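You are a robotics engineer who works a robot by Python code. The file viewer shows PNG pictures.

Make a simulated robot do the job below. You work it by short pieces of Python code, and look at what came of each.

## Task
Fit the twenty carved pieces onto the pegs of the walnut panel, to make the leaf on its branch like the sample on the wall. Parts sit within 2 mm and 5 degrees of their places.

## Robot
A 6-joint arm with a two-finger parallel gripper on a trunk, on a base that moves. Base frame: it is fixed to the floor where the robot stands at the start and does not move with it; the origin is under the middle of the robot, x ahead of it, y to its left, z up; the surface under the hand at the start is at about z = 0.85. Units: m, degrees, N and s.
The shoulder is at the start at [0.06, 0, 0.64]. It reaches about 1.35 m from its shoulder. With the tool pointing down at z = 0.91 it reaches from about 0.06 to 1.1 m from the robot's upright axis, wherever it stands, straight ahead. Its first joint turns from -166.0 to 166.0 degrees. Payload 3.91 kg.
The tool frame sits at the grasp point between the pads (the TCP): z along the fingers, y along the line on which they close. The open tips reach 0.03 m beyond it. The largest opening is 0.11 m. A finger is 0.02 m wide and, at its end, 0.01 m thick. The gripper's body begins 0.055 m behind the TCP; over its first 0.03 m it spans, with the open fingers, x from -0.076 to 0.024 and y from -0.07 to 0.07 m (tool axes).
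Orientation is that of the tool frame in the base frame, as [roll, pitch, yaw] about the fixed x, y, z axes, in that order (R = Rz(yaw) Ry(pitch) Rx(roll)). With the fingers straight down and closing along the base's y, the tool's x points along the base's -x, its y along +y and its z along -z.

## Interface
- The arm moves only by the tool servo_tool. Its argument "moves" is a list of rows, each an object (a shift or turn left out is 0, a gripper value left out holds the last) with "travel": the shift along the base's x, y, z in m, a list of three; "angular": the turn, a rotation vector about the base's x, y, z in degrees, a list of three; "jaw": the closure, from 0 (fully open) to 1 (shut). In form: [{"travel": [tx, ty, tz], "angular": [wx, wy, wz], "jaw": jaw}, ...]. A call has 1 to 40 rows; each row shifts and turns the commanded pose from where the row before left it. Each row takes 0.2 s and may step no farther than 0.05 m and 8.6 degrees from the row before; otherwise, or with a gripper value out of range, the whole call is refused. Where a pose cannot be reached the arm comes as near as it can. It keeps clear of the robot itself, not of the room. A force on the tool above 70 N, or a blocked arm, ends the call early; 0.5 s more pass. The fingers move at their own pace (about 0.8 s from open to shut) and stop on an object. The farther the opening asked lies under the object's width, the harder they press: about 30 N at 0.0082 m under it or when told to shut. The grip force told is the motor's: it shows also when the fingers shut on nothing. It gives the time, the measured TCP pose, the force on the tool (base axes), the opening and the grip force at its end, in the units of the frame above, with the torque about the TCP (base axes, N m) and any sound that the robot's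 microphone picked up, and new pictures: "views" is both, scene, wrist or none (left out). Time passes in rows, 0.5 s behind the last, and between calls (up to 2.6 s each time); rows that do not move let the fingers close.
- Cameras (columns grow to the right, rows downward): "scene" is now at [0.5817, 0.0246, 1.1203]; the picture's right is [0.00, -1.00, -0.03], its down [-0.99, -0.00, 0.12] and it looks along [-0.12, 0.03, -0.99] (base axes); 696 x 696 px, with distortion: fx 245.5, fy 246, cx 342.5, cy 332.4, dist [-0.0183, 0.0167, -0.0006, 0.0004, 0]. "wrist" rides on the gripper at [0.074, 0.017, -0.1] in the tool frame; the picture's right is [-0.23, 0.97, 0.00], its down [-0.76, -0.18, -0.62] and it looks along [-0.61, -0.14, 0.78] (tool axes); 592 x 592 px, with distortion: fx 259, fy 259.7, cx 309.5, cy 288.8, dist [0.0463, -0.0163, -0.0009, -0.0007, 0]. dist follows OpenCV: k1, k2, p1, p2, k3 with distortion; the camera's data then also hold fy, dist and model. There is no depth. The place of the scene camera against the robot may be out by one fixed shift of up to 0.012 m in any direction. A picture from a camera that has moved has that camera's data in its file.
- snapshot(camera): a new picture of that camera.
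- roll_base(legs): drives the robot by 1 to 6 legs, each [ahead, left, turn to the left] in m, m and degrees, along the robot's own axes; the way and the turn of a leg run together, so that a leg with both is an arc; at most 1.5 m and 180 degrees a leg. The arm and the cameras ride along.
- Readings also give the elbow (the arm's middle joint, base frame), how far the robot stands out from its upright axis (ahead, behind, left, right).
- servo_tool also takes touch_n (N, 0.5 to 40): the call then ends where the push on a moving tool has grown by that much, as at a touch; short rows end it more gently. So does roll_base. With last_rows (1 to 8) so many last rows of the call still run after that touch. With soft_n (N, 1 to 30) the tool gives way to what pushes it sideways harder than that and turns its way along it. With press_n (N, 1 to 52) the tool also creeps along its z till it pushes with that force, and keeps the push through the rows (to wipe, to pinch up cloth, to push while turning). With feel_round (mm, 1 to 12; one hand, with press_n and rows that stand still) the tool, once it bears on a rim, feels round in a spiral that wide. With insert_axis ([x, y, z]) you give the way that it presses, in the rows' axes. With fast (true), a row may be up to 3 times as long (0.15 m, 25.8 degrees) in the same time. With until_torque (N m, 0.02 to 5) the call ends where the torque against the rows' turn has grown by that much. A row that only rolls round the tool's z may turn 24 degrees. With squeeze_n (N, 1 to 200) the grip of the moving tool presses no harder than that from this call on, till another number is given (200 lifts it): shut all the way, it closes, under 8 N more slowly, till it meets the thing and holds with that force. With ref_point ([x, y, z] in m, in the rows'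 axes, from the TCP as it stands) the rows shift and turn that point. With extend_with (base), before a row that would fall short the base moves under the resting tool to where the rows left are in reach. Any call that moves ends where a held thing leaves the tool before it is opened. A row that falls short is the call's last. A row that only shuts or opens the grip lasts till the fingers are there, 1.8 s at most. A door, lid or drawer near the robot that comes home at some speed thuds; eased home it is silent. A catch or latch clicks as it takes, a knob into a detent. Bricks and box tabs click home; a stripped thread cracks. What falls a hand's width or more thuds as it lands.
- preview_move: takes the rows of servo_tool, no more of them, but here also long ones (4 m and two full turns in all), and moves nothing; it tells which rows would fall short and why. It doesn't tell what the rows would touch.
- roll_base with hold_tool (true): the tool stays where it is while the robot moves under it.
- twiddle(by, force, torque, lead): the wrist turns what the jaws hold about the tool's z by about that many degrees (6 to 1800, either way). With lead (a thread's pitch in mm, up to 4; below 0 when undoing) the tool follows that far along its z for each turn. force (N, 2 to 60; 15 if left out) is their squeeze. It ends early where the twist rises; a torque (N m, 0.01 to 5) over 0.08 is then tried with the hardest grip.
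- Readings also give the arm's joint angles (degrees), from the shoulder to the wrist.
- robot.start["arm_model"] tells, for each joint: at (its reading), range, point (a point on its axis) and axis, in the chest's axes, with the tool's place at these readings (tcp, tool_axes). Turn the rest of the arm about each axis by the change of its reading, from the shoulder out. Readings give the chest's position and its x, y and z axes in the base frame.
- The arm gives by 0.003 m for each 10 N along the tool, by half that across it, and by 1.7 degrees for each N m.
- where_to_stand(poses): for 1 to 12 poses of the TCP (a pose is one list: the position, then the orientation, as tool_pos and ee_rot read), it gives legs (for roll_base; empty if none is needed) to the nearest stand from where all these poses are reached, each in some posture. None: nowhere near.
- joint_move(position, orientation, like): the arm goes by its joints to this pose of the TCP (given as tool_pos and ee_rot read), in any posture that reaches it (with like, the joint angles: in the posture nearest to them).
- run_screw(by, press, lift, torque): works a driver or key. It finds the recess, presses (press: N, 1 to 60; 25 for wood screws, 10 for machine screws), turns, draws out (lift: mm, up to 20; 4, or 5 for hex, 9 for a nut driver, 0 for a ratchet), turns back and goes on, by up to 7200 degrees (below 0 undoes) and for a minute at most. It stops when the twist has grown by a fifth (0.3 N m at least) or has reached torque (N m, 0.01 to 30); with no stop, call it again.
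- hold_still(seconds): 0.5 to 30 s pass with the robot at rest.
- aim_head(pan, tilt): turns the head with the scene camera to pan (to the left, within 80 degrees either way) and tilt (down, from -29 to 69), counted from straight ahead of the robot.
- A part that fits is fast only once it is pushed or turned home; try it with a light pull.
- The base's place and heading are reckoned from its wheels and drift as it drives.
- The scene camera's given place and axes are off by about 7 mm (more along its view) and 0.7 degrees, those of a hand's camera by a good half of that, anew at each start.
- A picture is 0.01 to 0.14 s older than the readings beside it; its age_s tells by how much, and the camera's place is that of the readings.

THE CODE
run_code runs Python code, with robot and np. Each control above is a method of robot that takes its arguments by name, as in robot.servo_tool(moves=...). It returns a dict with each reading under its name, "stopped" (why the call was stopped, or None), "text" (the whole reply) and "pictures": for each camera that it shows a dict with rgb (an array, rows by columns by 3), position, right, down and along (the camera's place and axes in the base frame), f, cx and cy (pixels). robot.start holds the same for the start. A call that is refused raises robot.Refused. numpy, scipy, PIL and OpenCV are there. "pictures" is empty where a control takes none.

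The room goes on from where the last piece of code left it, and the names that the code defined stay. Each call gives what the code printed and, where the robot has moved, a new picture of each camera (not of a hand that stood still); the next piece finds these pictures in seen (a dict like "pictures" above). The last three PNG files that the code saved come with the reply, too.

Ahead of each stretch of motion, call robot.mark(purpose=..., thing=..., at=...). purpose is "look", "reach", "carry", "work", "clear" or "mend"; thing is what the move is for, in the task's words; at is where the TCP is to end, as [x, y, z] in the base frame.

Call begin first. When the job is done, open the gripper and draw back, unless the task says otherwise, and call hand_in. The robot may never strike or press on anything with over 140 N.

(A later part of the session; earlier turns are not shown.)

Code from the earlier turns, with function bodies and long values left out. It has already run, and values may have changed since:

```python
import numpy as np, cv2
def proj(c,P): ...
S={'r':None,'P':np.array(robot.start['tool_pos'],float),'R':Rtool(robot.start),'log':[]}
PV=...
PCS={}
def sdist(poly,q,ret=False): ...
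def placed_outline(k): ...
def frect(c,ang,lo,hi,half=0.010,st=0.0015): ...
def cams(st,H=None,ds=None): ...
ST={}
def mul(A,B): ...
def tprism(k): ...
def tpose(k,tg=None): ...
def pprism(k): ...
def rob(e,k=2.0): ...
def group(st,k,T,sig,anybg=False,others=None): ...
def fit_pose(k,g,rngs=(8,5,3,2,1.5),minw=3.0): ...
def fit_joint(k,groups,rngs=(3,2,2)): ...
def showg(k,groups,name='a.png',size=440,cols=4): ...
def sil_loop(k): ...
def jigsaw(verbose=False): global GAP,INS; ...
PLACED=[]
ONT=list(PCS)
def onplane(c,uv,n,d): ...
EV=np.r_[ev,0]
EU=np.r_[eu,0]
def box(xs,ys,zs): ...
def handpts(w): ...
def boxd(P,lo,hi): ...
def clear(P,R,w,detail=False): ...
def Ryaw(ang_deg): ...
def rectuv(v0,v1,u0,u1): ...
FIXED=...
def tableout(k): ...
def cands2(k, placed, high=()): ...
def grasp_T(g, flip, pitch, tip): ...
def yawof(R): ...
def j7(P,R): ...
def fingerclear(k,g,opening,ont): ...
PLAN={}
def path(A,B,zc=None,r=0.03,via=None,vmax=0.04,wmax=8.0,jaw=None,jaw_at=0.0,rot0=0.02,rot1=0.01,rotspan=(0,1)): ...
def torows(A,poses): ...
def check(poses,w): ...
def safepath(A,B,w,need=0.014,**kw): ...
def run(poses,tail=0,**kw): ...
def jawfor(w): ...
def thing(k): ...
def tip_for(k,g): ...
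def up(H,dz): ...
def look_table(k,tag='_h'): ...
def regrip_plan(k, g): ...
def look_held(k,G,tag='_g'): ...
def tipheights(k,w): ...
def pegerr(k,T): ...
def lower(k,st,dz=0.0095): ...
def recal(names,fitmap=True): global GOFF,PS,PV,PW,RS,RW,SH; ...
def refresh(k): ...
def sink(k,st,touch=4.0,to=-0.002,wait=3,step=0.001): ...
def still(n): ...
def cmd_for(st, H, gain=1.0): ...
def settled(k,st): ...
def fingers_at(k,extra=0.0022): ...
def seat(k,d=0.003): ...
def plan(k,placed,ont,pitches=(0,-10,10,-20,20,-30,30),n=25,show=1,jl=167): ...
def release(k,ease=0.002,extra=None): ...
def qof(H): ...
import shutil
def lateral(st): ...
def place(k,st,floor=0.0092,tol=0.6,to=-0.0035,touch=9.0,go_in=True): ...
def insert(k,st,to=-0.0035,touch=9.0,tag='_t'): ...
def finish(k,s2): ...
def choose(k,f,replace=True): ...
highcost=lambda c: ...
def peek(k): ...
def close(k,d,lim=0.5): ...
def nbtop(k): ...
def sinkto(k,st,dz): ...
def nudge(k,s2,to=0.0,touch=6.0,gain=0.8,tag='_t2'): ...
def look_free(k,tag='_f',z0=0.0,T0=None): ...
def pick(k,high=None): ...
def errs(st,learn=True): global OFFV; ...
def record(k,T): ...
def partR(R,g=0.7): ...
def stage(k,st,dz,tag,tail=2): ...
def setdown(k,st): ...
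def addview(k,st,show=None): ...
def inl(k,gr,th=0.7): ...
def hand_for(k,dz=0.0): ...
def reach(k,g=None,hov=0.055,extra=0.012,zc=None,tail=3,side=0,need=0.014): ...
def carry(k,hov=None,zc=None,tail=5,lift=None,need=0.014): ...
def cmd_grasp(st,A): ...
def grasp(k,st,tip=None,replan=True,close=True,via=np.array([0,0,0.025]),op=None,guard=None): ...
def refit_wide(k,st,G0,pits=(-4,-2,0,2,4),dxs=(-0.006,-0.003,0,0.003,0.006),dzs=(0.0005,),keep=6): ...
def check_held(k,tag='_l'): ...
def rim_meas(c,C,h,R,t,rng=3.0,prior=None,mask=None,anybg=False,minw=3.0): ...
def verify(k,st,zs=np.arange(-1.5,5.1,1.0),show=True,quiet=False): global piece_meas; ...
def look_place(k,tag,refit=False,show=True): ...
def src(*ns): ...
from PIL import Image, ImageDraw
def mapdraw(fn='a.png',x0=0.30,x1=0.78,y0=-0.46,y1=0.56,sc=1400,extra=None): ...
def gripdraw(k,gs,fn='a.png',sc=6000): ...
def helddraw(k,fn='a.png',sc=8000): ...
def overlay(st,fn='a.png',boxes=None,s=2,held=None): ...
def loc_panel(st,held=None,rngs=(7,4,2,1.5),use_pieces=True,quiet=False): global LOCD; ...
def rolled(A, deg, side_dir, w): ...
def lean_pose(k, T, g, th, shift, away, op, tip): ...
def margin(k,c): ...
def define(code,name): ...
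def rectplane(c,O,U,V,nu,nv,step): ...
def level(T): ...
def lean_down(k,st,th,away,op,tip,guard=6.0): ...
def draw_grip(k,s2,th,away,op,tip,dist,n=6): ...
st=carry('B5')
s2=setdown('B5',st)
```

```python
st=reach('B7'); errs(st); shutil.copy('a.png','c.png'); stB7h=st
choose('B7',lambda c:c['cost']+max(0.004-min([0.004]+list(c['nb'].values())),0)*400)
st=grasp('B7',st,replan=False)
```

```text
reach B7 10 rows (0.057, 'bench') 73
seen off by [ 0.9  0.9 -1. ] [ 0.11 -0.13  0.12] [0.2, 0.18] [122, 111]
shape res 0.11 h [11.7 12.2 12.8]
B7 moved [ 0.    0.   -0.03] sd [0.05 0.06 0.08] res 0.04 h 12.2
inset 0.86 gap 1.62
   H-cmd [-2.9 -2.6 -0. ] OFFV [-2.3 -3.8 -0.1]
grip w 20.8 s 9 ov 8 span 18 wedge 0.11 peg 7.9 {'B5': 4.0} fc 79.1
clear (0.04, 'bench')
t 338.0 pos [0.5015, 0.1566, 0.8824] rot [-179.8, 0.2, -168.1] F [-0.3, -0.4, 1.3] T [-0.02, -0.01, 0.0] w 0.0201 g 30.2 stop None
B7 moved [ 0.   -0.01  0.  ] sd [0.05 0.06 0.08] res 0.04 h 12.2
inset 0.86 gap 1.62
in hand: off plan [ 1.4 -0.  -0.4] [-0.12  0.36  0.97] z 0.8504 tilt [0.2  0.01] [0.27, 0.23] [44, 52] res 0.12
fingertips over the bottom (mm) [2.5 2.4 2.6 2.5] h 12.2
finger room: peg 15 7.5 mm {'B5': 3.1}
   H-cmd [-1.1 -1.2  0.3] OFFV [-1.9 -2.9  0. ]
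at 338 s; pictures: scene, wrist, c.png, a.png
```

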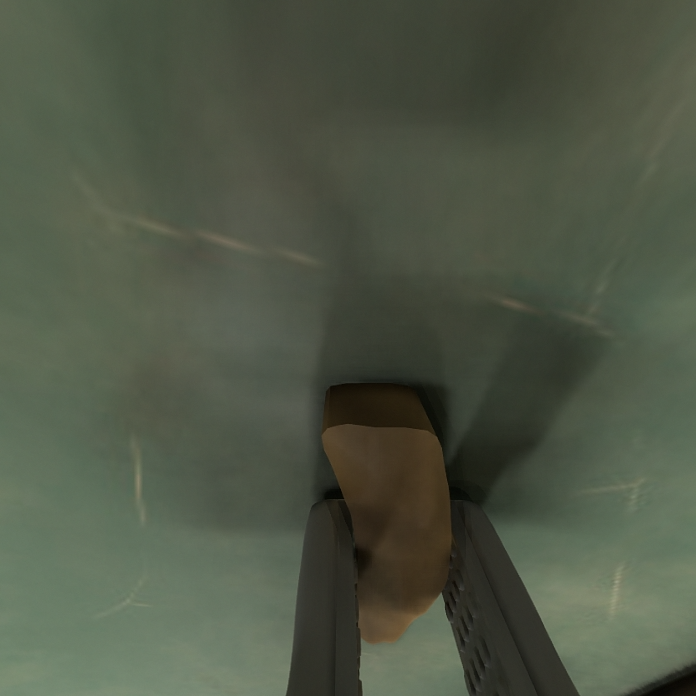

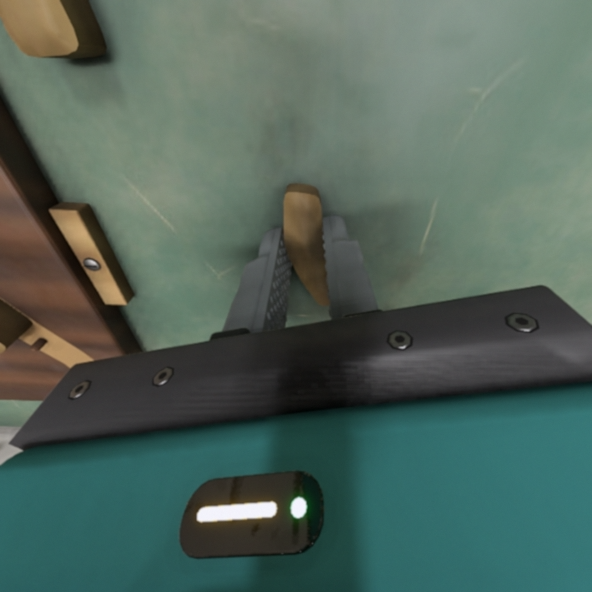

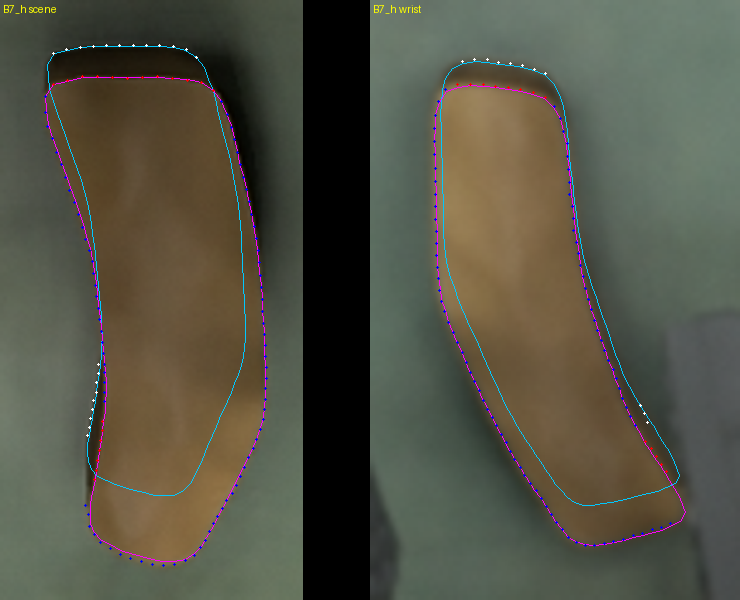

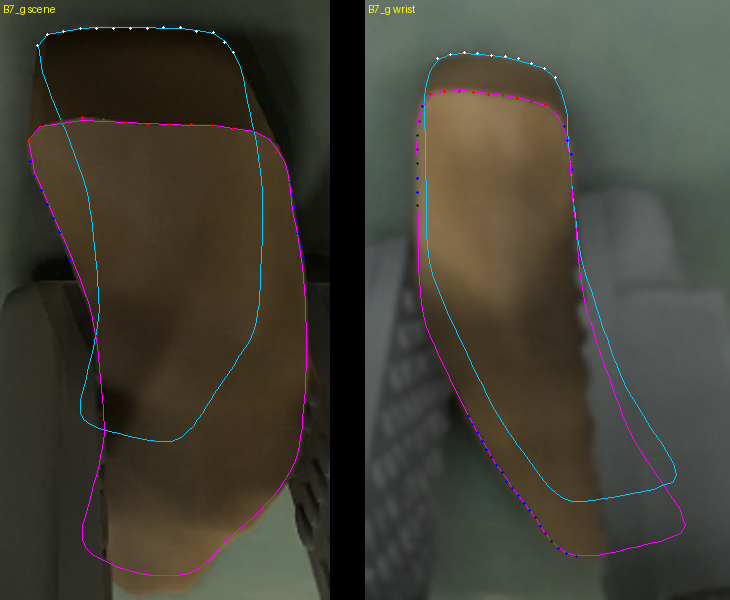

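```python
OFFV=np.array([-0.0015,-0.005,-0.0002])
st=carry('B7')
if max(e or 0 for e in st['gr']['e'])<0.5: s2=setdown('B7',st)
```

```text
carry B7 10 rows (0.055, 'bench') 58
t 341.1 pos [0.4579, -0.0711, 0.9251] rot [179.8, 0.5, -132.5] F [1.0, 0.2, 0.6] T [-0.02, 0.01, 0.02] w 0.0201 g 30.1 stop None
loc B7_p d [-0.  -0.  -0.  -2.4  2.8  2.2] sd [0.04 0.05 0.05] ds [-0.12  0.11  0.13] [(96, 0.09), (126, 0.08), (546, 0.68)]
   hand-read [-0.68 -1.83 -0.22]
 in hand moved [ 0.16  0.11 -0.06] [-0.2 -0.1  0. ] [0.19, 0.32] | holes off pegs [[-0.3, 1.37, 23.72], [-0.42, 1.47, 23.98]]
   H-cmd [-1.9 -3.7  1.5] OFFV [-1.6 -4.5  0.4]
loc B7_q d [ 0.  -0.  -0.  -1.9  2.6  2. ] sd [0.04 0.05 0.05] ds [-0.13  0.12  0.13] [(87, 0.09), (117, 0.09), (507, 0.71)]
   hand-read [ 0.12 -1.33  0.32]
 in hand moved [-0.08 -0.07 -0.06] [-0.1  0.  -0.1] [0.27, 0.2] | holes off pegs [[0.58, 0.27, 17.87], [0.45, 0.37, 18.12]]
loc B7_r d [0.  0.  0.  0.2 1.3 1.7] sd [0.04 0.05 0.05] ds [-0.14  0.09  0.14] [(76, 0.09), (108, 0.09), (398, 0.67)]
   hand-read [-0.47 -1.6   0.02]
 in hand moved [-0.12 -0.08  0.03] [-0.1  0.2 -0.1] [0.27, 0.15] | holes off pegs [[-0.17, -0.32, 8.06], [-0.3, -0.2, 7.8]]
t 345.8 F [1.2, -0.3, 6.8] T [-0.07, 0.07, -0.01]  
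loc B7_t d [ 0.  -0.   0.   0.9  1.5  1.1] sd [0.04 0.04 0.04] ds [-0.16  0.08  0.09] [(58, 0.12), (84, 0.08), (363, 0.62)]
   hand-read [-0.78 -2.13  0.59]
 in hand moved [ 0.04  0.05 -0.14] [ 0.  -0.   0.1] [0.31, 0.17] | holes off pegs [[0.36, -0.28, -0.63], [0.52, -0.41, -0.7]]
 piece itself: [[0.37, -0.22, -0.75], [0.59, -0.39, -0.85]] tilt [-0.2  0. ]
at 346 s; pictures: scene, wrist, a.png
```

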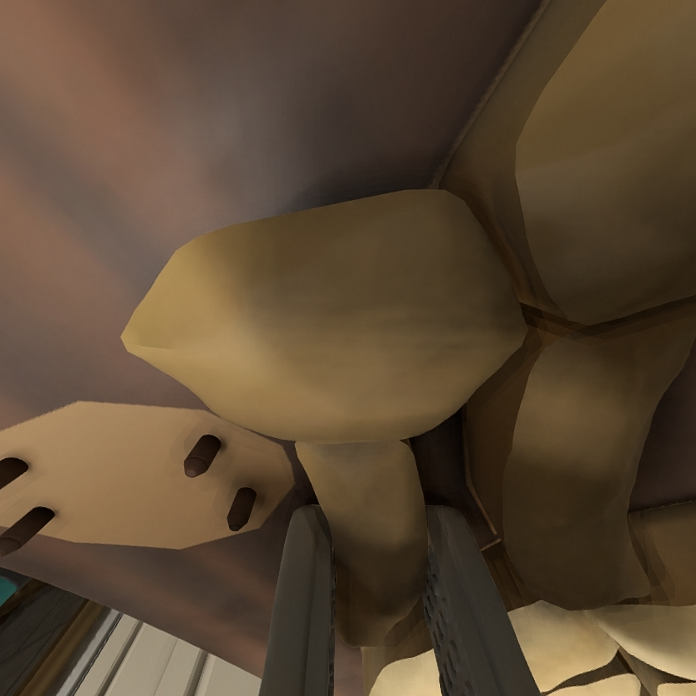

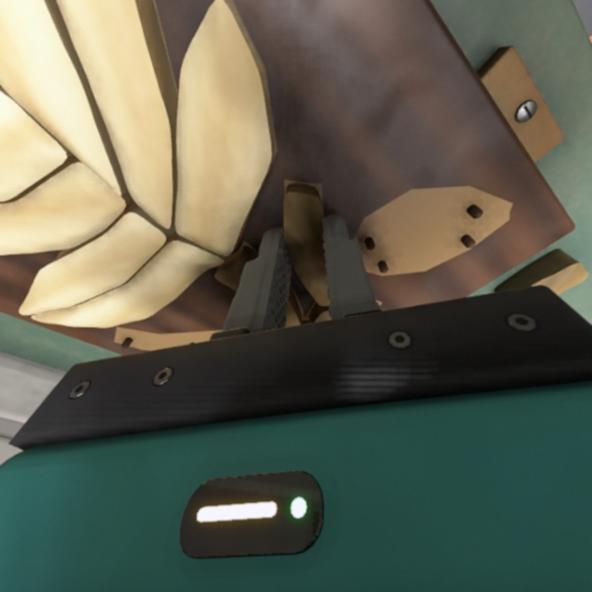

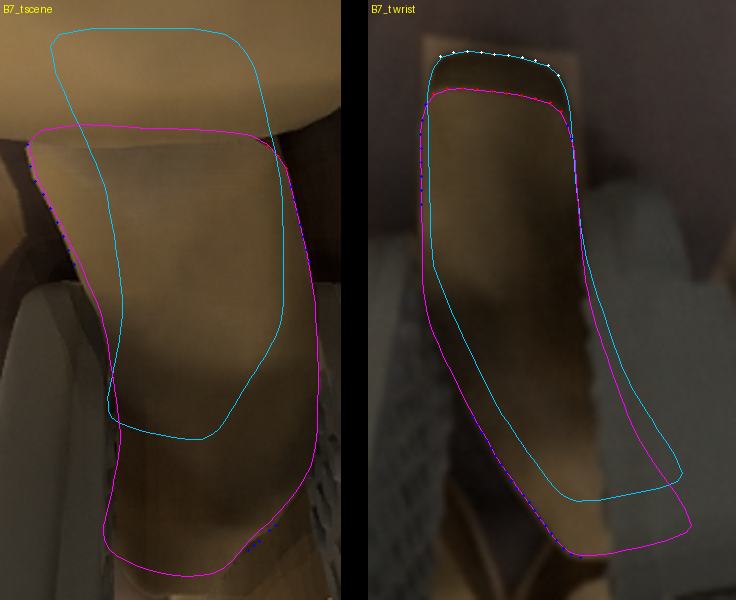

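```python
finish('B7',s2)
PLAN['B3']=plan('B3',PLACED,ONT,pitches=(0,),n=40,show=3,jl=167)
st=reach('B3'); errs(st)
```

```text
finger room: peg 15 6.0 mm {'B5': 1.9}
t 346.5 pos [0.4593, -0.0731, 0.8977] rot [-179.8, 0.5, -132.0] F [-0.4, -0.8, -0.9] T [-0.04, 0.02, 0.0] w 0.027 g 0.0 stop None
B3 tot 0.4 ang 38 w 21 s 0 ov 16 span 19 wedge 0.10 peg 19.2 nb {} | pitch 0 yaw 0>-51 j7 12>43 (0.023, 'bench') (0.023, 'sample') fc 7
B3 tot 0.4 ang 38 w 21 s -1 ov 17 span 19 wedge 0.09 peg 17.8 nb {} | pitch 0 yaw 0>-51 j7 12>43 (0.023, 'bench') (0.022, 'sample') fc 8
B3 tot 0.4 ang 36 w 21 s 3 ov 16 span 18 wedge 0.04 peg 21.8 nb {} | pitch 0 yaw -1>-53 j7 13>45 (0.023, 'bench') (0.026, 'sample') fc 7
reach B3 9 rows (0.055, 'bench') 58
seen off by [ 0.8  0.6 -0.6] [ 0.15  0.1  -0.03] [0.17, 0.13] [92, 85]
shape res 0.13 h [15.6 15.9 16.5]
B3 moved [ 0.02 -0.03 -0.01] sd [0.07 0.09 0.18] res 0.06 h 15.9
inset 0.86 gap 1.62
   H-cmd [-1.4 -1.7  1.5] OFFV [-1.6 -3.5  0.8]
at 349 s; pictures: scene, wrist, a.png
```

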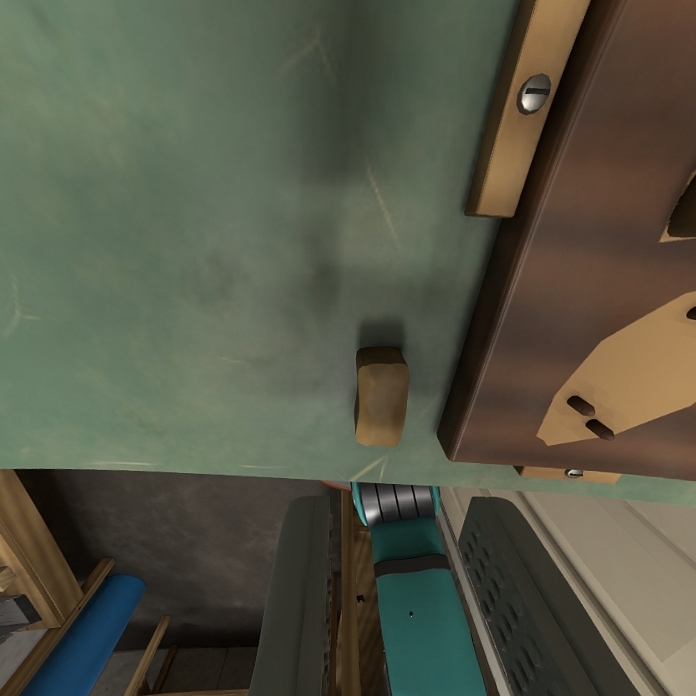

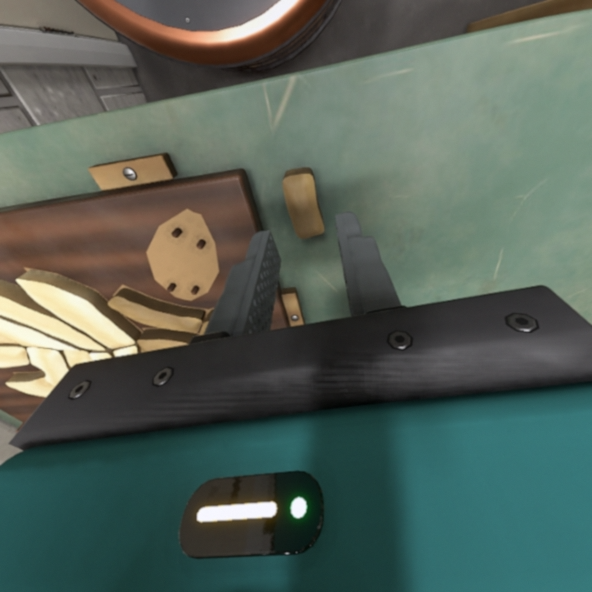

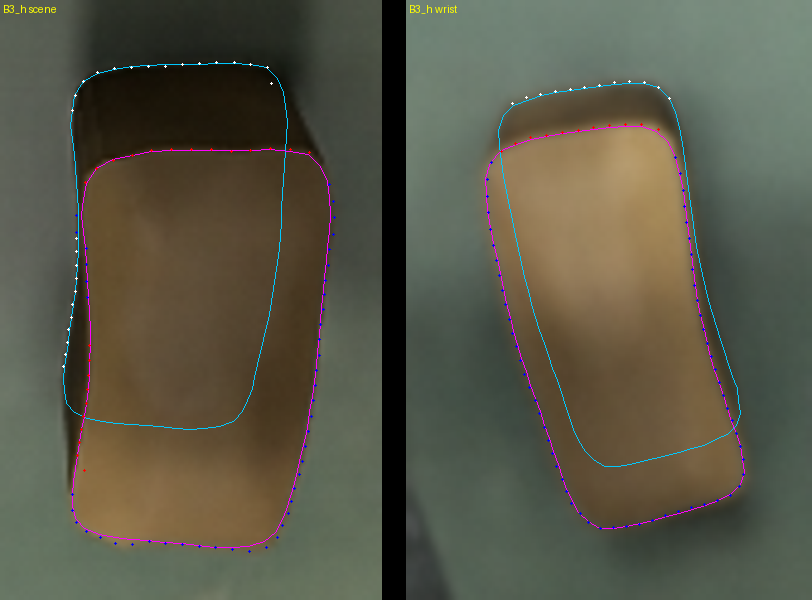

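```python
k='B3'; p=PCS[k]; tg0=p['tg'].copy(); save={j:PCS[j]['tg'].copy() for j in PCS}
O0=placed_outline(k); c=O0.mean(0)
p['tg']=np.r_[2*c-tg0[:2],tg0[2]+np.pi]; jigsaw([k]); jigsaw([k]); O1=placed_outline(k)
for j in PCS: PCS[j]['tg']=save[j]
jigsaw([k])
mapdraw('a.png',0.535,0.60,-0.11,-0.04,14000,extra=[(PV,(0,0,255)),(O1,(0,180,0))])
```

```text
B3 moved [-0.45 -0.14  0.23] sd [0.09 0.11 0.33] res 0.55 h 15.9
inset 0.86 gap 1.61
B3 moved [-0.01 -0.01  0.06] sd [0.09 0.11 0.33] res 0.54 h 15.9
inset 0.86 gap 1.61
B3 moved [ 0. -0.  0.] sd [0.07 0.09 0.18] res 0.06 h 15.9
inset 0.86 gap 1.62
at 349 s; pictures: a.png
```

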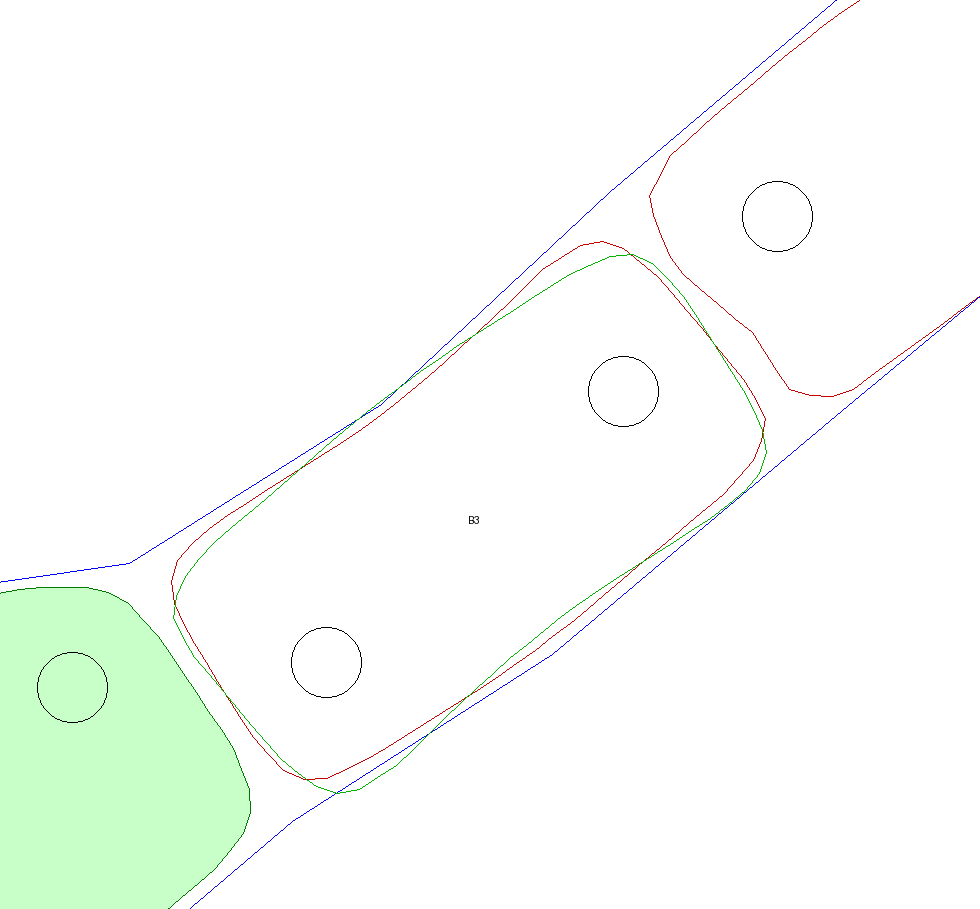

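```python
st=grasp('B3',st); shutil.copy('a.png','b.png')
OFFV=np.array([-0.0015,-0.005,-0.0002])
st=carry('B3')
```

```text
grip w 20.8 s 0 ov 16 span 19 wedge 0.10 peg 19.2 {} fc 7.4
clear (0.022, 'bench')
t 350.8 pos [0.4051, 0.0775, 0.8817] rot [179.8, 0.3, -179.8] F [0.2, -0.4, 0.7] T [0.01, -0.02, 0.03] w 0.0198 g 30.3 stop None
B3 moved [-0.01  0.01 -0.01] sd [0.07 0.09 0.18] res 0.06 h 16.0
inset 0.86 gap 1.62
in hand: off plan [-1.5  0.2 -1.5] [-0.08  0.18 -1.15] z 0.851 tilt [-0.09 -0.31] [1.05, 0.19] [13, 38] res 0.13
fingertips over the bottom (mm) [1.6 1.5 1.6 1.5] h 16.0
finger room: peg 5 20.2 mm {}
   H-cmd [-2.7 -0.7  0.7] OFFV [-2.  -2.5  0.8]
carry B3 11 rows (0.024, 'sample') 46
t 354.1 pos [0.5629, -0.0698, 0.9232] rot [-179.9, 0.3, 126.9] F [0.4, 0.4, 0.0] T [0.01, 0.02, 0.03] w 0.0198 g 30.2 stop None
loc B3_p d [ 0.   0.  -0.  -1.6  0.1  4.5] sd [0.05 0.04 0.05] ds [ 0.11 -0.03 -0.02] [(134, 0.12), (102, 0.13), (568, 0.37)]
   hand-read [ 0.15 -0.64 -0.21]
42 [0.18, 0.34] shift (tool) [ 0.1  0.4 -0.7] turn (tool) [-0.4 -0.5 -0.4]
40 [0.21, 0.27] shift (tool) [-0.2  0.2  0.5] turn (tool) [-0.7 -0.1 -0.1]
35 [0.27, 0.3] shift (tool) [-0.3  0.   1.2] turn (tool) [-0.8  0.5  0. ]
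 in hand moved [0.11 0.44 0.74] [ 0.3 -0.3  0.5] [0.24, 0.27] | holes off pegs [[1.24, 2.25, 23.48], [1.49, 2.48, 23.58]]
   H-cmd [-0.2 -2.9 -1.9] OFFV [-1.1 -4.3 -0.8]
at 354 s; pictures: scene, wrist, b.png, a.png
```

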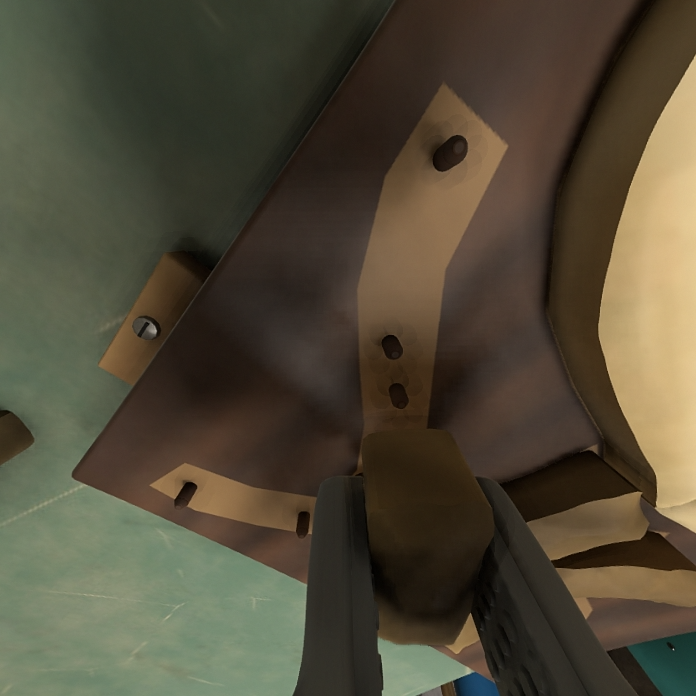

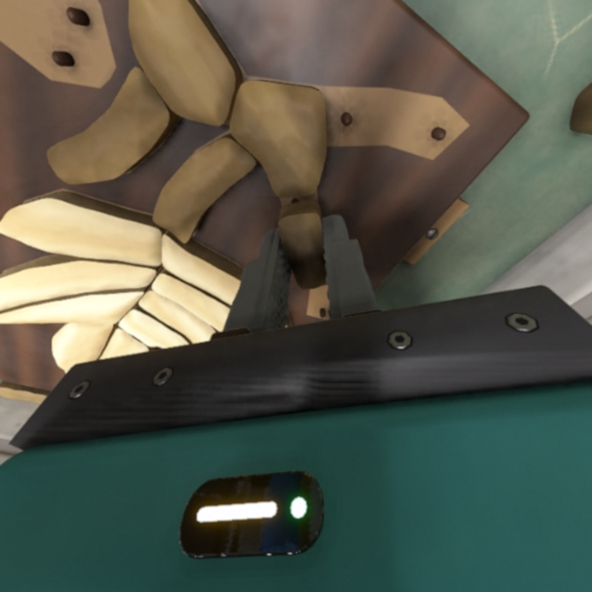

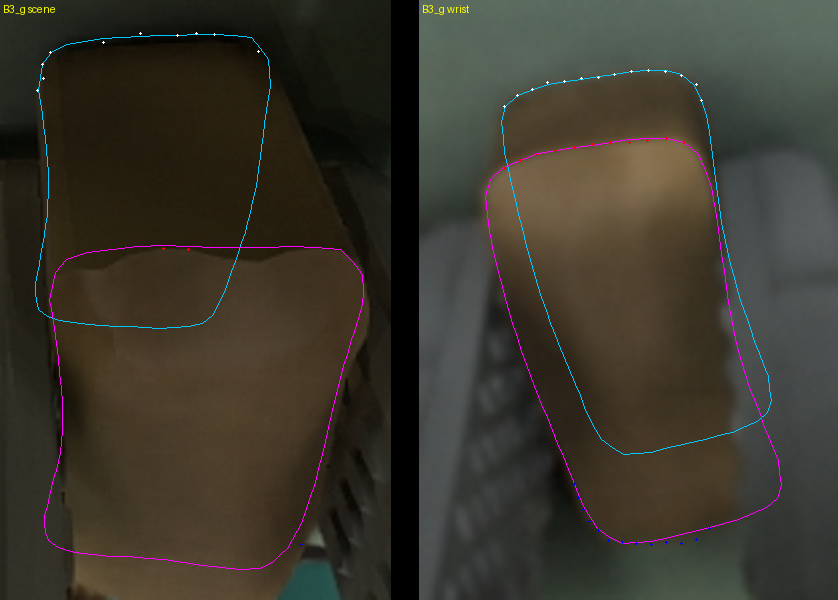

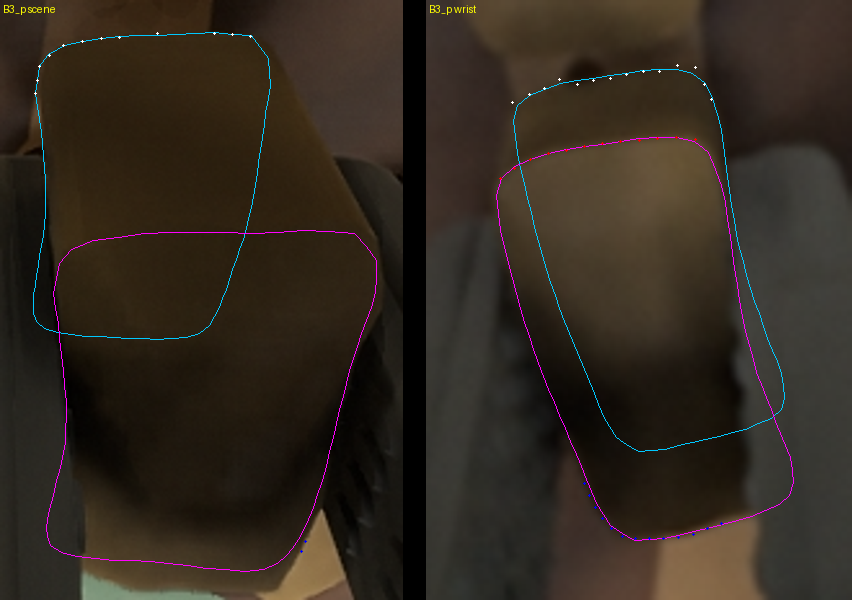

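```python
s2=setdown('B3',st)
```

```text
loc B3_q d [-0.   0.   0.  -1.6 -0.2  4.8] sd [0.05 0.04 0.05] ds [ 0.1  -0.03 -0.02] [(141, 0.13), (100, 0.11), (543, 0.41)]
   hand-read [-0.48 -0.48  0.08]
 in hand moved [-0.16 -0.11  0.02] [-0.   0.1 -0.3] [0.18, 0.24] | holes off pegs [[-0.27, 0.41, 21.14], [-0.2, 0.47, 21.22]]
loc B3_r d [-0.  -0.  -0.  -1.   1.1  4.5] sd [0.04 0.03 0.04] ds [ 0.11 -0.01 -0.02] [(115, 0.1), (91, 0.12), (439, 0.39)]
   hand-read [-0.79 -1.17 -0.26]
 in hand moved [-0.09  0.11 -0.01] [ 0.2  0.1 -0.5] [0.29, 0.3] | holes off pegs [[0.53, 0.45, 8.39], [0.41, 0.34, 8.44]]
t 358.8 F [3.2, -1.7, 8.0] T [0.02, -0.03, -0.06]  
loc B3_t d [-0.  -0.  -0.  -1.3  1.6  4.9] sd [0.04 0.02 0.04] ds [ 0.08 -0.   -0.04] [(99, 0.12), (89, 0.13), (367, 0.38)]
   hand-read [-0.76 -0.86 -0.37]
 in hand moved [0.2  0.04 0.25] [ 0.   0.  -0.1] [0.39, 0.51] | holes off pegs [[-0.15, 0.55, -0.48], [-0.09, 0.61, -0.37]]
 piece itself: [[0.08, 0.62, -0.21], [0.08, 0.63, -0.13]] tilt [-0.7 -0.4]
at 359 s; pictures: scene, wrist, a.png
```

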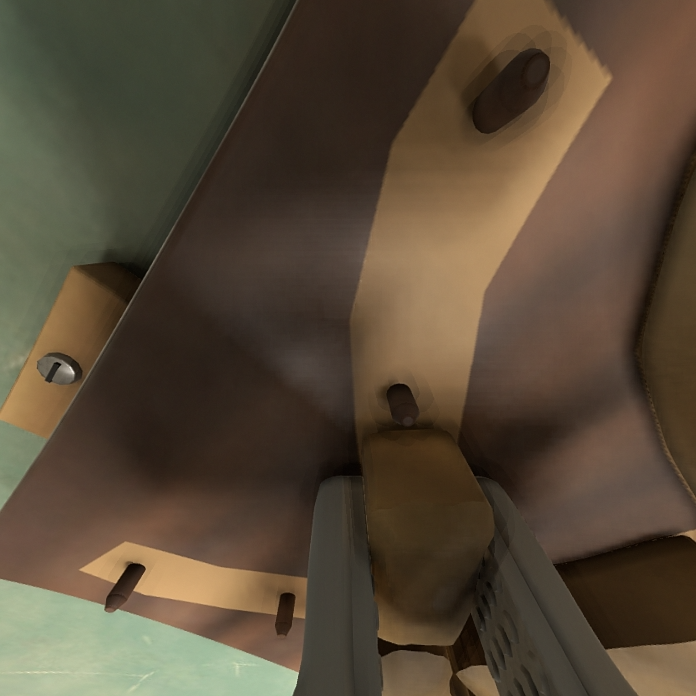

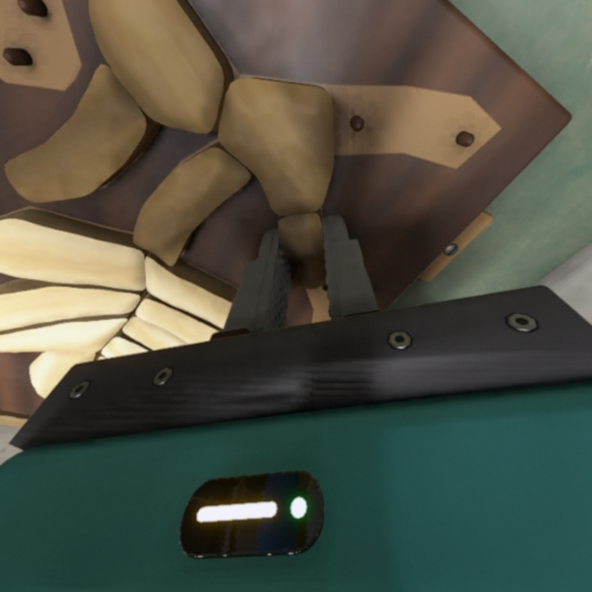

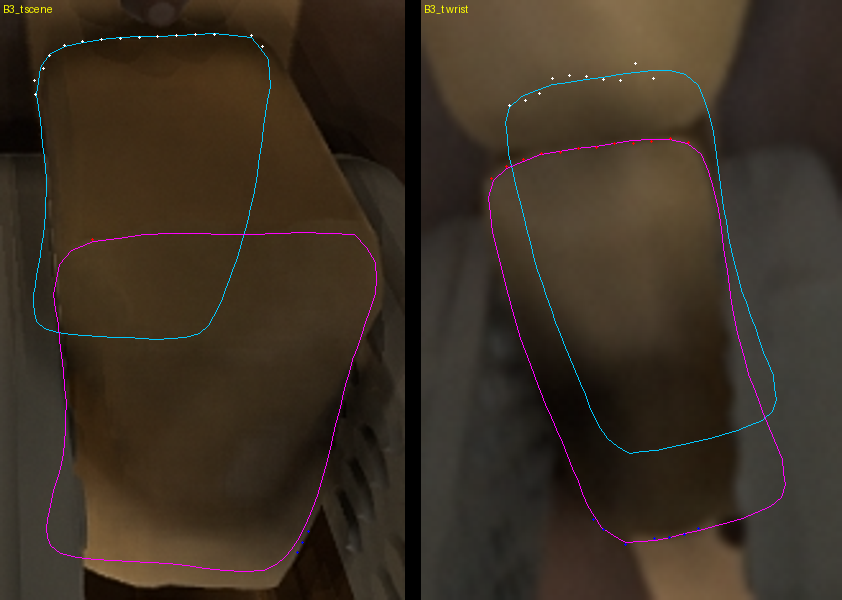

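```python
finish('B3',s2)
k='B1'; p=PCS[k]; cs=cands2(k,PLACED)
for g in cs[:40:5]:
    op=g['w']+0.009
    print('bench ang %.0f w %.1f s %.0f cost %.2f ov %.0f peg %.1f'%(np.degrees(g['ang']+np.arctan2(p['R'][1,0],p['R'][0,0]))%180,g['w']*1e3,g['s']*1e3,g['cost'],g['ov']*1e3,g['peg']*1e3),g['nb'])
    for flip in(0,1):
        g=dict(g,flip=flip,pitch=0); G=grasp_T(g,flip,0,0.003); A=mul((p['t'],p['R']),G); B=mul(tpose(k),G)
        print('   yaw',round(yawof(A[1])),round(yawof(B[1])),'j7',round(j7(*A)),round(j7(*B)),clear(*B,g['w'],True),[(d,)+clear(*lean_pose(k,(p['t'],p['R']),g,d,0,-EV,op,0.003),op,True) for d in(0,8,12)])
print(j7(S['P'],S['R']))
```

```text
finger room: peg 5 19.9 mm {}
t 359.5 pos [0.5615, -0.0711, 0.9001] rot [179.9, 0.2, 126.4] F [-0.1, 0.1, 0.6] T [0.01, -0.01, 0.0] w 0.0266 g 0.1 stop None
bench ang 168 w 21.4 s 0 cost 0.21 ov 18 peg 60.8 {}
   yaw 78 -163 j7 -72 162 (0.009, 'sample') [(0, -0.018, 'sample'), (8, -0.004, 'sample'), (12, -0.003, 'sample')]
   yaw -102 17 j7 108 -18 (-0.005, 'sample') [(0, -0.027, 'sample'), (8, -0.009, 'sample'), (12, -0.002, 'sample')]
bench ang 171 w 21.5 s -4 cost 0.33 ov 13 peg 59.6 {}
   yaw 81 -160 j7 -75 159 (0.014, 'sample') [(0, -0.014, 'sample'), (8, -0.001, 'back'), (12, 0.003, 'sample')]
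   yaw -99 20 j7 105 -21 (0.0, 'sample') [(0, -0.031, 'sample'), (8, -0.014, 'sample'), (12, -0.004, 'sample')]
bench ang 164 w 21.5 s 6 cost 0.58 ov 13 peg 62.4 {}
   yaw 73 -167 j7 -68 167 (0.003, 'sample') [(0, -0.023, 'sample'), (8, -0.013, 'sample'), (12, -0.004, 'sample')]
   yaw -106 13 j7 112 -13 (-0.013, 'sample') [(0, -0.023, 'sample'), (8, -0.012, 'sample'), (12, -0.006, 'sample')]
bench ang 170 w 21.6 s -3 cost 0.68 ov 3 peg 59.9 {}
   yaw 80 -161 j7 -74 160 (0.013, 'sample') [(0, -0.015, 'sample'), (8, -0.002, 'back'), (12, 0.001, 'sample')]
   yaw -101 19 j7 106 -20 (-0.002, 'sample') [(0, -0.029, 'sample'), (8, -0.011, 'sample'), (12, -0.002, 'sample')]
bench ang 170 w 21.9 s -6 cost 0.74 ov 3 peg 59.1 {}
   yaw 80 -161 j7 -73 160 (0.015, 'sample') [(0, -0.015, 'back'), (8, -0.002, 'back'), (12, 0.004, 'sample')]
   yaw -101 19 j7 107 -20 (0.001, 'sample') [(0, -0.029, 'sample'), (8, -0.012, 'sample'), (12, -0.002, 'sample')]
bench ang 172 w 21.6 s -9 cost 0.84 ov 7 peg 58.6 {}
   yaw 82 -158 j7 -76 157 (0.019, 'sample') [(0, -0.011, 'back'), (8, -0.002, 'sample'), (12, 0.002, 'sample')]
   yaw -98 22 j7 104 -23 (0.005, 'sample') [(0, -0.032, 'sample'), (8, -0.016, 'sample'), (12, -0.007, 'sample')]
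bench ang 166 w 21.8 s 6 cost 0.92 ov 2 peg 61.7 {}
   yaw 76 -164 j7 -71 164 (0.003, 'sample') [(0, -0.023, 'sample'), (8, -0.011, 'sample'), (12, -0.006, 'sample')]
   yaw -103 16 j7 109 -16 (-0.012, 'sample') [(0, -0.024, 'sample'), (8, -0.01, 'sample'), (12, -0.008, 'sample')]
bench ang 171 w 21.9 s -10 cost 1.09 ov 5 peg 58.3 {}
   yaw 81 -160 j7 -74 159 (0.02, 'sample') [(0, -0.013, 'back'), (8, -0.001, 'back'), (12, 0.003, 'sample')]
   yaw -99 20 j7 106 -21 (0.006, 'sample') [(0, -0.031, 'sample'), (8, -0.014, 'sample'), (12, -0.005, 'sample')]
45.6022536280006
at 360 s; pictures: scene, wrist
```

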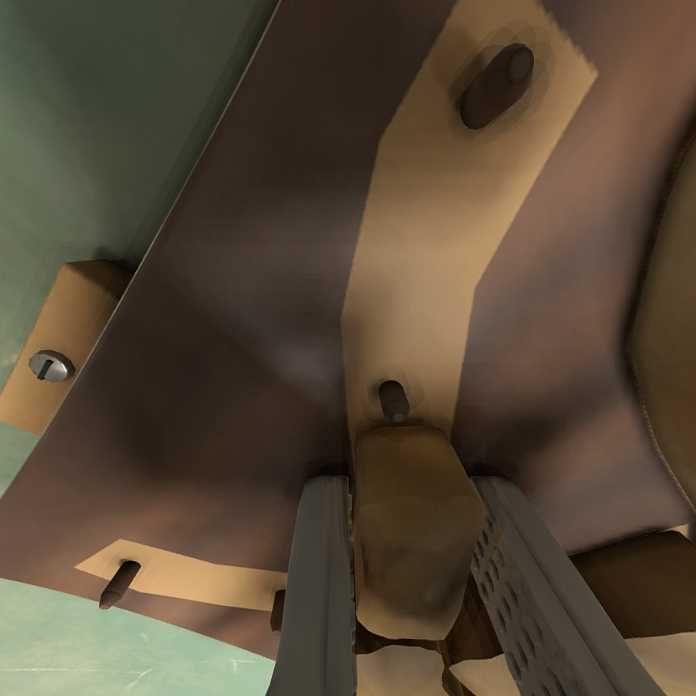

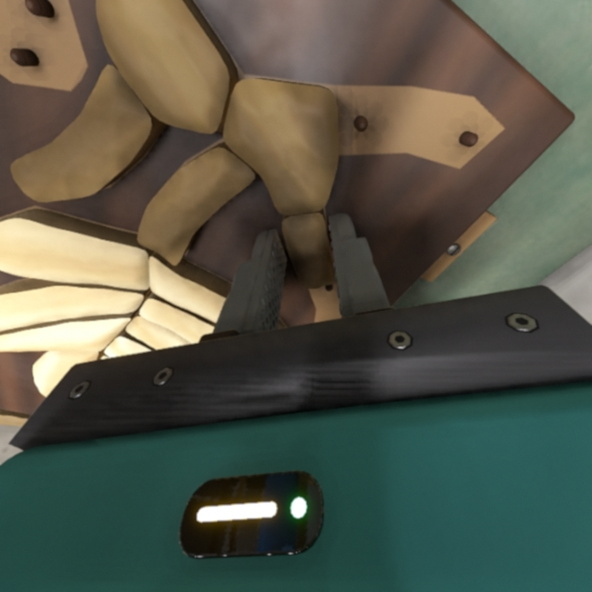

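```python
k='B1'; p=PCS[k]
g=min([c for c in cs if abs(c['s']+0.0045)<0.001],key=lambda c:c['cost']); g=dict(g,flip=0,pitch=0)
G=grasp_T(g,0,0,0.003); A=mul((p['t'],p['R']),G); print(yawof(A[1]),g['w'],g['s'],g['ov'],clear(*mul(tpose(k),G),g['w'],True))
n=A[1][:,1]*np.sign(A[1][:,1]@-EV)
for d in(20,25,30,35,40):
    op=g['w']+2*(d*1e-3+0.004); A1=(A[0]+n*d*1e-3,A[1]); O=tableout(k)+n[:2]*d*1e-3
    print(d,round(op,4),[clear(*up(A1,z),op,True) for z in(0,0.025,0.05)],'piece to panel',round(min(sdist(f,O).min() for f in FIXED)*1e3,1))
d=0.032; op=g['w']+2*(d+0.004); c=A[0][:2]+n[:2]*d; aw=np.arctan2(n[1],n[0])
mapdraw('a.png',0.55,0.76,-0.1,0.2,3500,extra=[(frect(c,aw,op/2,op/2+.011),(0,0,255)),(frect(c,aw,-op/2-.011,-op/2),(0,0,255)),(tableout(k)+n[:2]*d,(0,160,0))])
```

```text
81.0 0.021534136183342746 -0.004499999999999983 0.0133096094627441 (0.014, 'sample')
20 0.0695 [(-0.003, 'sample'), (-0.003, 'sample'), (-0.003, 'sample')] piece to panel 18.0
25 0.0795 [(0.001, 'sample'), (0.001, 'sample'), (0.001, 'sample')] piece to panel 15.4
30 0.0895 [(0.002, 'sample'), (0.002, 'sample'), (0.002, 'sample')] piece to panel 13.4
35 0.0995 [(0.003, 'sample'), (0.003, 'sample'), (0.003, 'sample')] piece to panel 13.0
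40 0.1095 [(0.003, 'sample'), (0.003, 'sample'), (0.003, 'sample')] piece to panel 13.3
at 360 s; pictures: a.png
```

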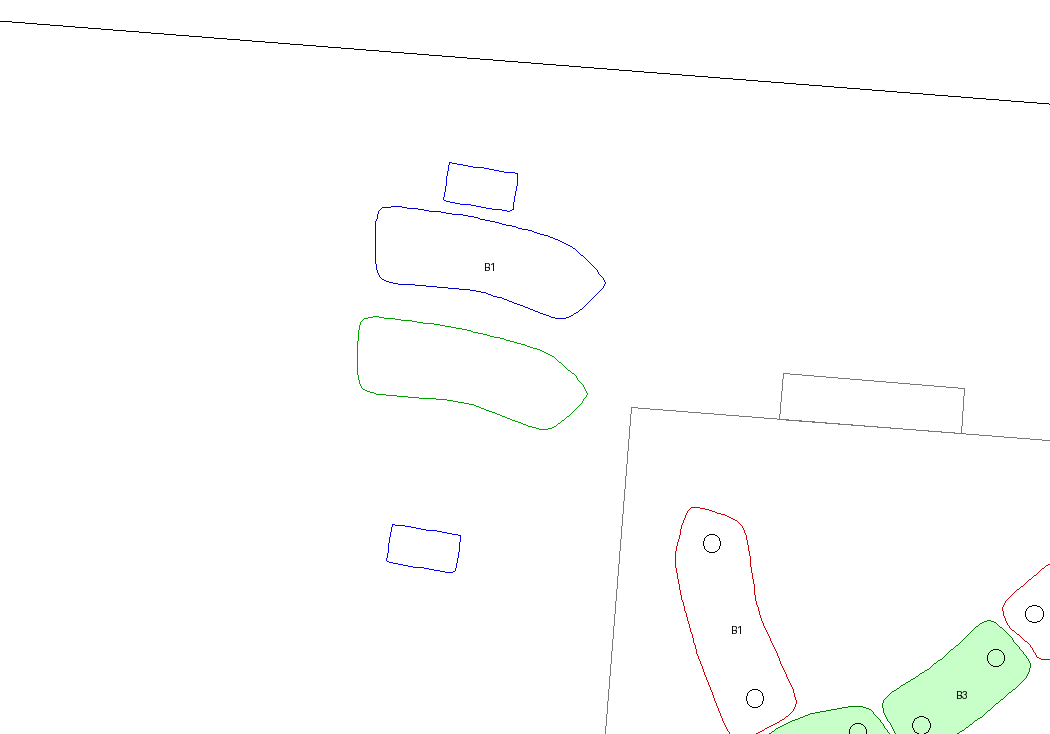

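```python
def seesP(c,P):
    d=P-c['position']
    if d@c['along']<0.45*np.linalg.norm(d): return None
    q=proj(c,P[None])[0]; h_,w_=c['rgb'].shape[:2]
    return q if (8<q[0]<w_-8 and 8<q[1]<h_-8) else None
Pq=EV*0.715+EU*-0.08+[0,0,1.0]; Pq2=EV*0.715+EU*0.29+[0,0,1.0]
L1=[];L2=[]
for nme,s_ in ST.items():
    for c in cams(s_):
        for P_,L_ in((Pq,L1),(Pq2,L2)):
            q=seesP(c,P_)
            if q is not None and (c['cam']=='scene' or q[1]<300): L_.append((nme,c['cam'],q.round(0).tolist(),c))
print([(l[0],l[1],l[2]) for l in L1]); print([(l[0],l[1],l[2]) for l in L2]); print(len(ST),list(ST)[:12])
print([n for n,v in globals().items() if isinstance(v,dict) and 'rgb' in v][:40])
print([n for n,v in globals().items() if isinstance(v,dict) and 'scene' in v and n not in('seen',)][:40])
```

```text
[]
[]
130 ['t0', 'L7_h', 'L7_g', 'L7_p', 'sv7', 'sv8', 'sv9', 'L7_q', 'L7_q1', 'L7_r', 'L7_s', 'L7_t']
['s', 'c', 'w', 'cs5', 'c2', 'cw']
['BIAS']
at 360 s; pictures: none, as the robot has not moved
```

```python
found=[]
def scan(n,v,depth=0):
    if isinstance(v,dict):
        if 'rgb' in v and 'position' in v: found.append((n,v)); return
        if depth<3:
            for a,b in list(v.items()):
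                if isinstance(b,(dict,list,tuple)): scan('%s[%r]'%(n,a),b,depth+1)
    elif isinstance(v,(list,tuple)) and depth<3 and len(v)<60:
        for a,b in enumerate(v):
            if isinstance(b,(dict,list,tuple)): scan('%s[%d]'%(n,a),b,depth+1)
for n,v in list(globals().items()):
    if n not in('ST','PCS','found','__builtins__','L1','L2'): scan(n,v)
scan('start',robot.start)
Pm=EV*0.715+EU*0.1+[0,0,1.05]; out=[]; ids=set()
for n,c in found:
    c=dict(c); 
    for a in('position','right','down','along'): c[a]=np.array(c[a])
    if 'f' not in c: continue
    c.setdefault('fy',c['f']); 
    if id(c['rgb']) in ids: continue
    ids.add(id(c['rgb']))
    try: q=[seesP(c,P_) for P_ in(Pq,Pm,Pq2)]
    except Exception as e: continue
    if any(x is not None for x in q): out.append((n,c)); print(n,c['rgb'].shape,[None if x is None else x.round(0).tolist() for x in q],c['position'].round(3))
print(len(found))
```

```text
V['w0'] (592, 592, 3) [[350.0, 372.0], [209.0, 420.0], [92.0, 396.0]] [0.412 0.039 1.203]
V['s1'] (696, 696, 3) [[340.0, 341.0], None, None] [0.645 0.022 1.148]
V['s3'] (696, 696, 3) [None, [363.0, 60.0], [442.0, 211.0]] [ 0.582 -0.054  1.149]
V['s4'] (696, 696, 3) [None, None, [228.0, 286.0]] [ 0.465 -0.238  1.183]
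V['w4'] (592, 592, 3) [[473.0, 212.0], [349.0, 272.0], [224.0, 263.0]] [ 0.318 -0.135  1.092]
V['s5'] (696, 696, 3) [[135.0, 516.0], [318.0, 473.0], [516.0, 519.0]] [ 0.513 -0.166  1.23 ]
V['s6'] (696, 696, 3) [[127.0, 175.0], [313.0, 110.0], [521.0, 178.0]] [ 0.471 -0.163  1.143]
V['w7'] (592, 592, 3) [None, [560.0, 484.0], [344.0, 460.0]] [ 0.381 -0.156  1.12 ]
V['w8'] (592, 592, 3) [[347.0, 446.0], [133.0, 491.0], None] [ 0.436 -0.075  1.112]
V['w9'] (592, 592, 3) [[51.0, 351.0], None, None] [0.469 0.084 1.13 ]
st['w'] (592, 592, 3) [None, None, [314.0, 583.0]] [0.533 0.    1.022]
stB7h['w'] (592, 592, 3) [[151.0, 549.0], None, None] [0.425 0.157 1.039]
74
at 360 s; pictures: none, as the robot has not moved
```

```python
def withgrid(im,u0,z0,step):
    im=Image.fromarray((np.clip(im/255.,0,1)**0.75*255).astype(np.uint8)); d=ImageDraw.Draw(im)
    for u in np.arange(-0.2,0.5,0.02):
        x=(u-u0)/step
        if 0<=x<im.size[0]: d.line([(x,0),(x,10)],fill=(255,255,0)); d.text((x+2,10),'%d'%round(u*1e3),fill=(255,255,0))
    for z in np.arange(0.8,1.4,0.02):
        y=(z0-z)/step
        if 0<=y<im.size[1]: d.line([(0,y),(10,y)],fill=(255,255,0)); d.text((12,y-4),'%d'%round(z*1e3),fill=(255,255,0))
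    return np.array(im)
D_=dict(out)
ims=[withgrid(rectplane(D_[n],EV*0.715+EU*-0.13+[0,0,1.16],EU,np.array([0,0,-1.]),1000,400,0.0005),-0.13,1.16,0.0005) for n in("V['s5']","V['s6']","V['w4']")]
Image.fromarray(np.concatenate(ims,0)).save('a.png')
ims=[withgrid(rectplane(D_[n],EV*0.715+EU*-0.13+[0,0,1.10],EU,np.array([0,0,-1.]),560,560,0.00025),-0.13,1.10,0.00025) for n in("V['s1']","V['s6']","V['s5']")]
Image.fromarray(np.concatenate(ims,1)).save('b.png')
Image.fromarray(np.concatenate([D_["V['s1']"]['rgb'],D_["V['s3']"]['rgb']],1)).save('c.png')
```

```text
at 360 s; pictures: a.png, b.png, c.png
```

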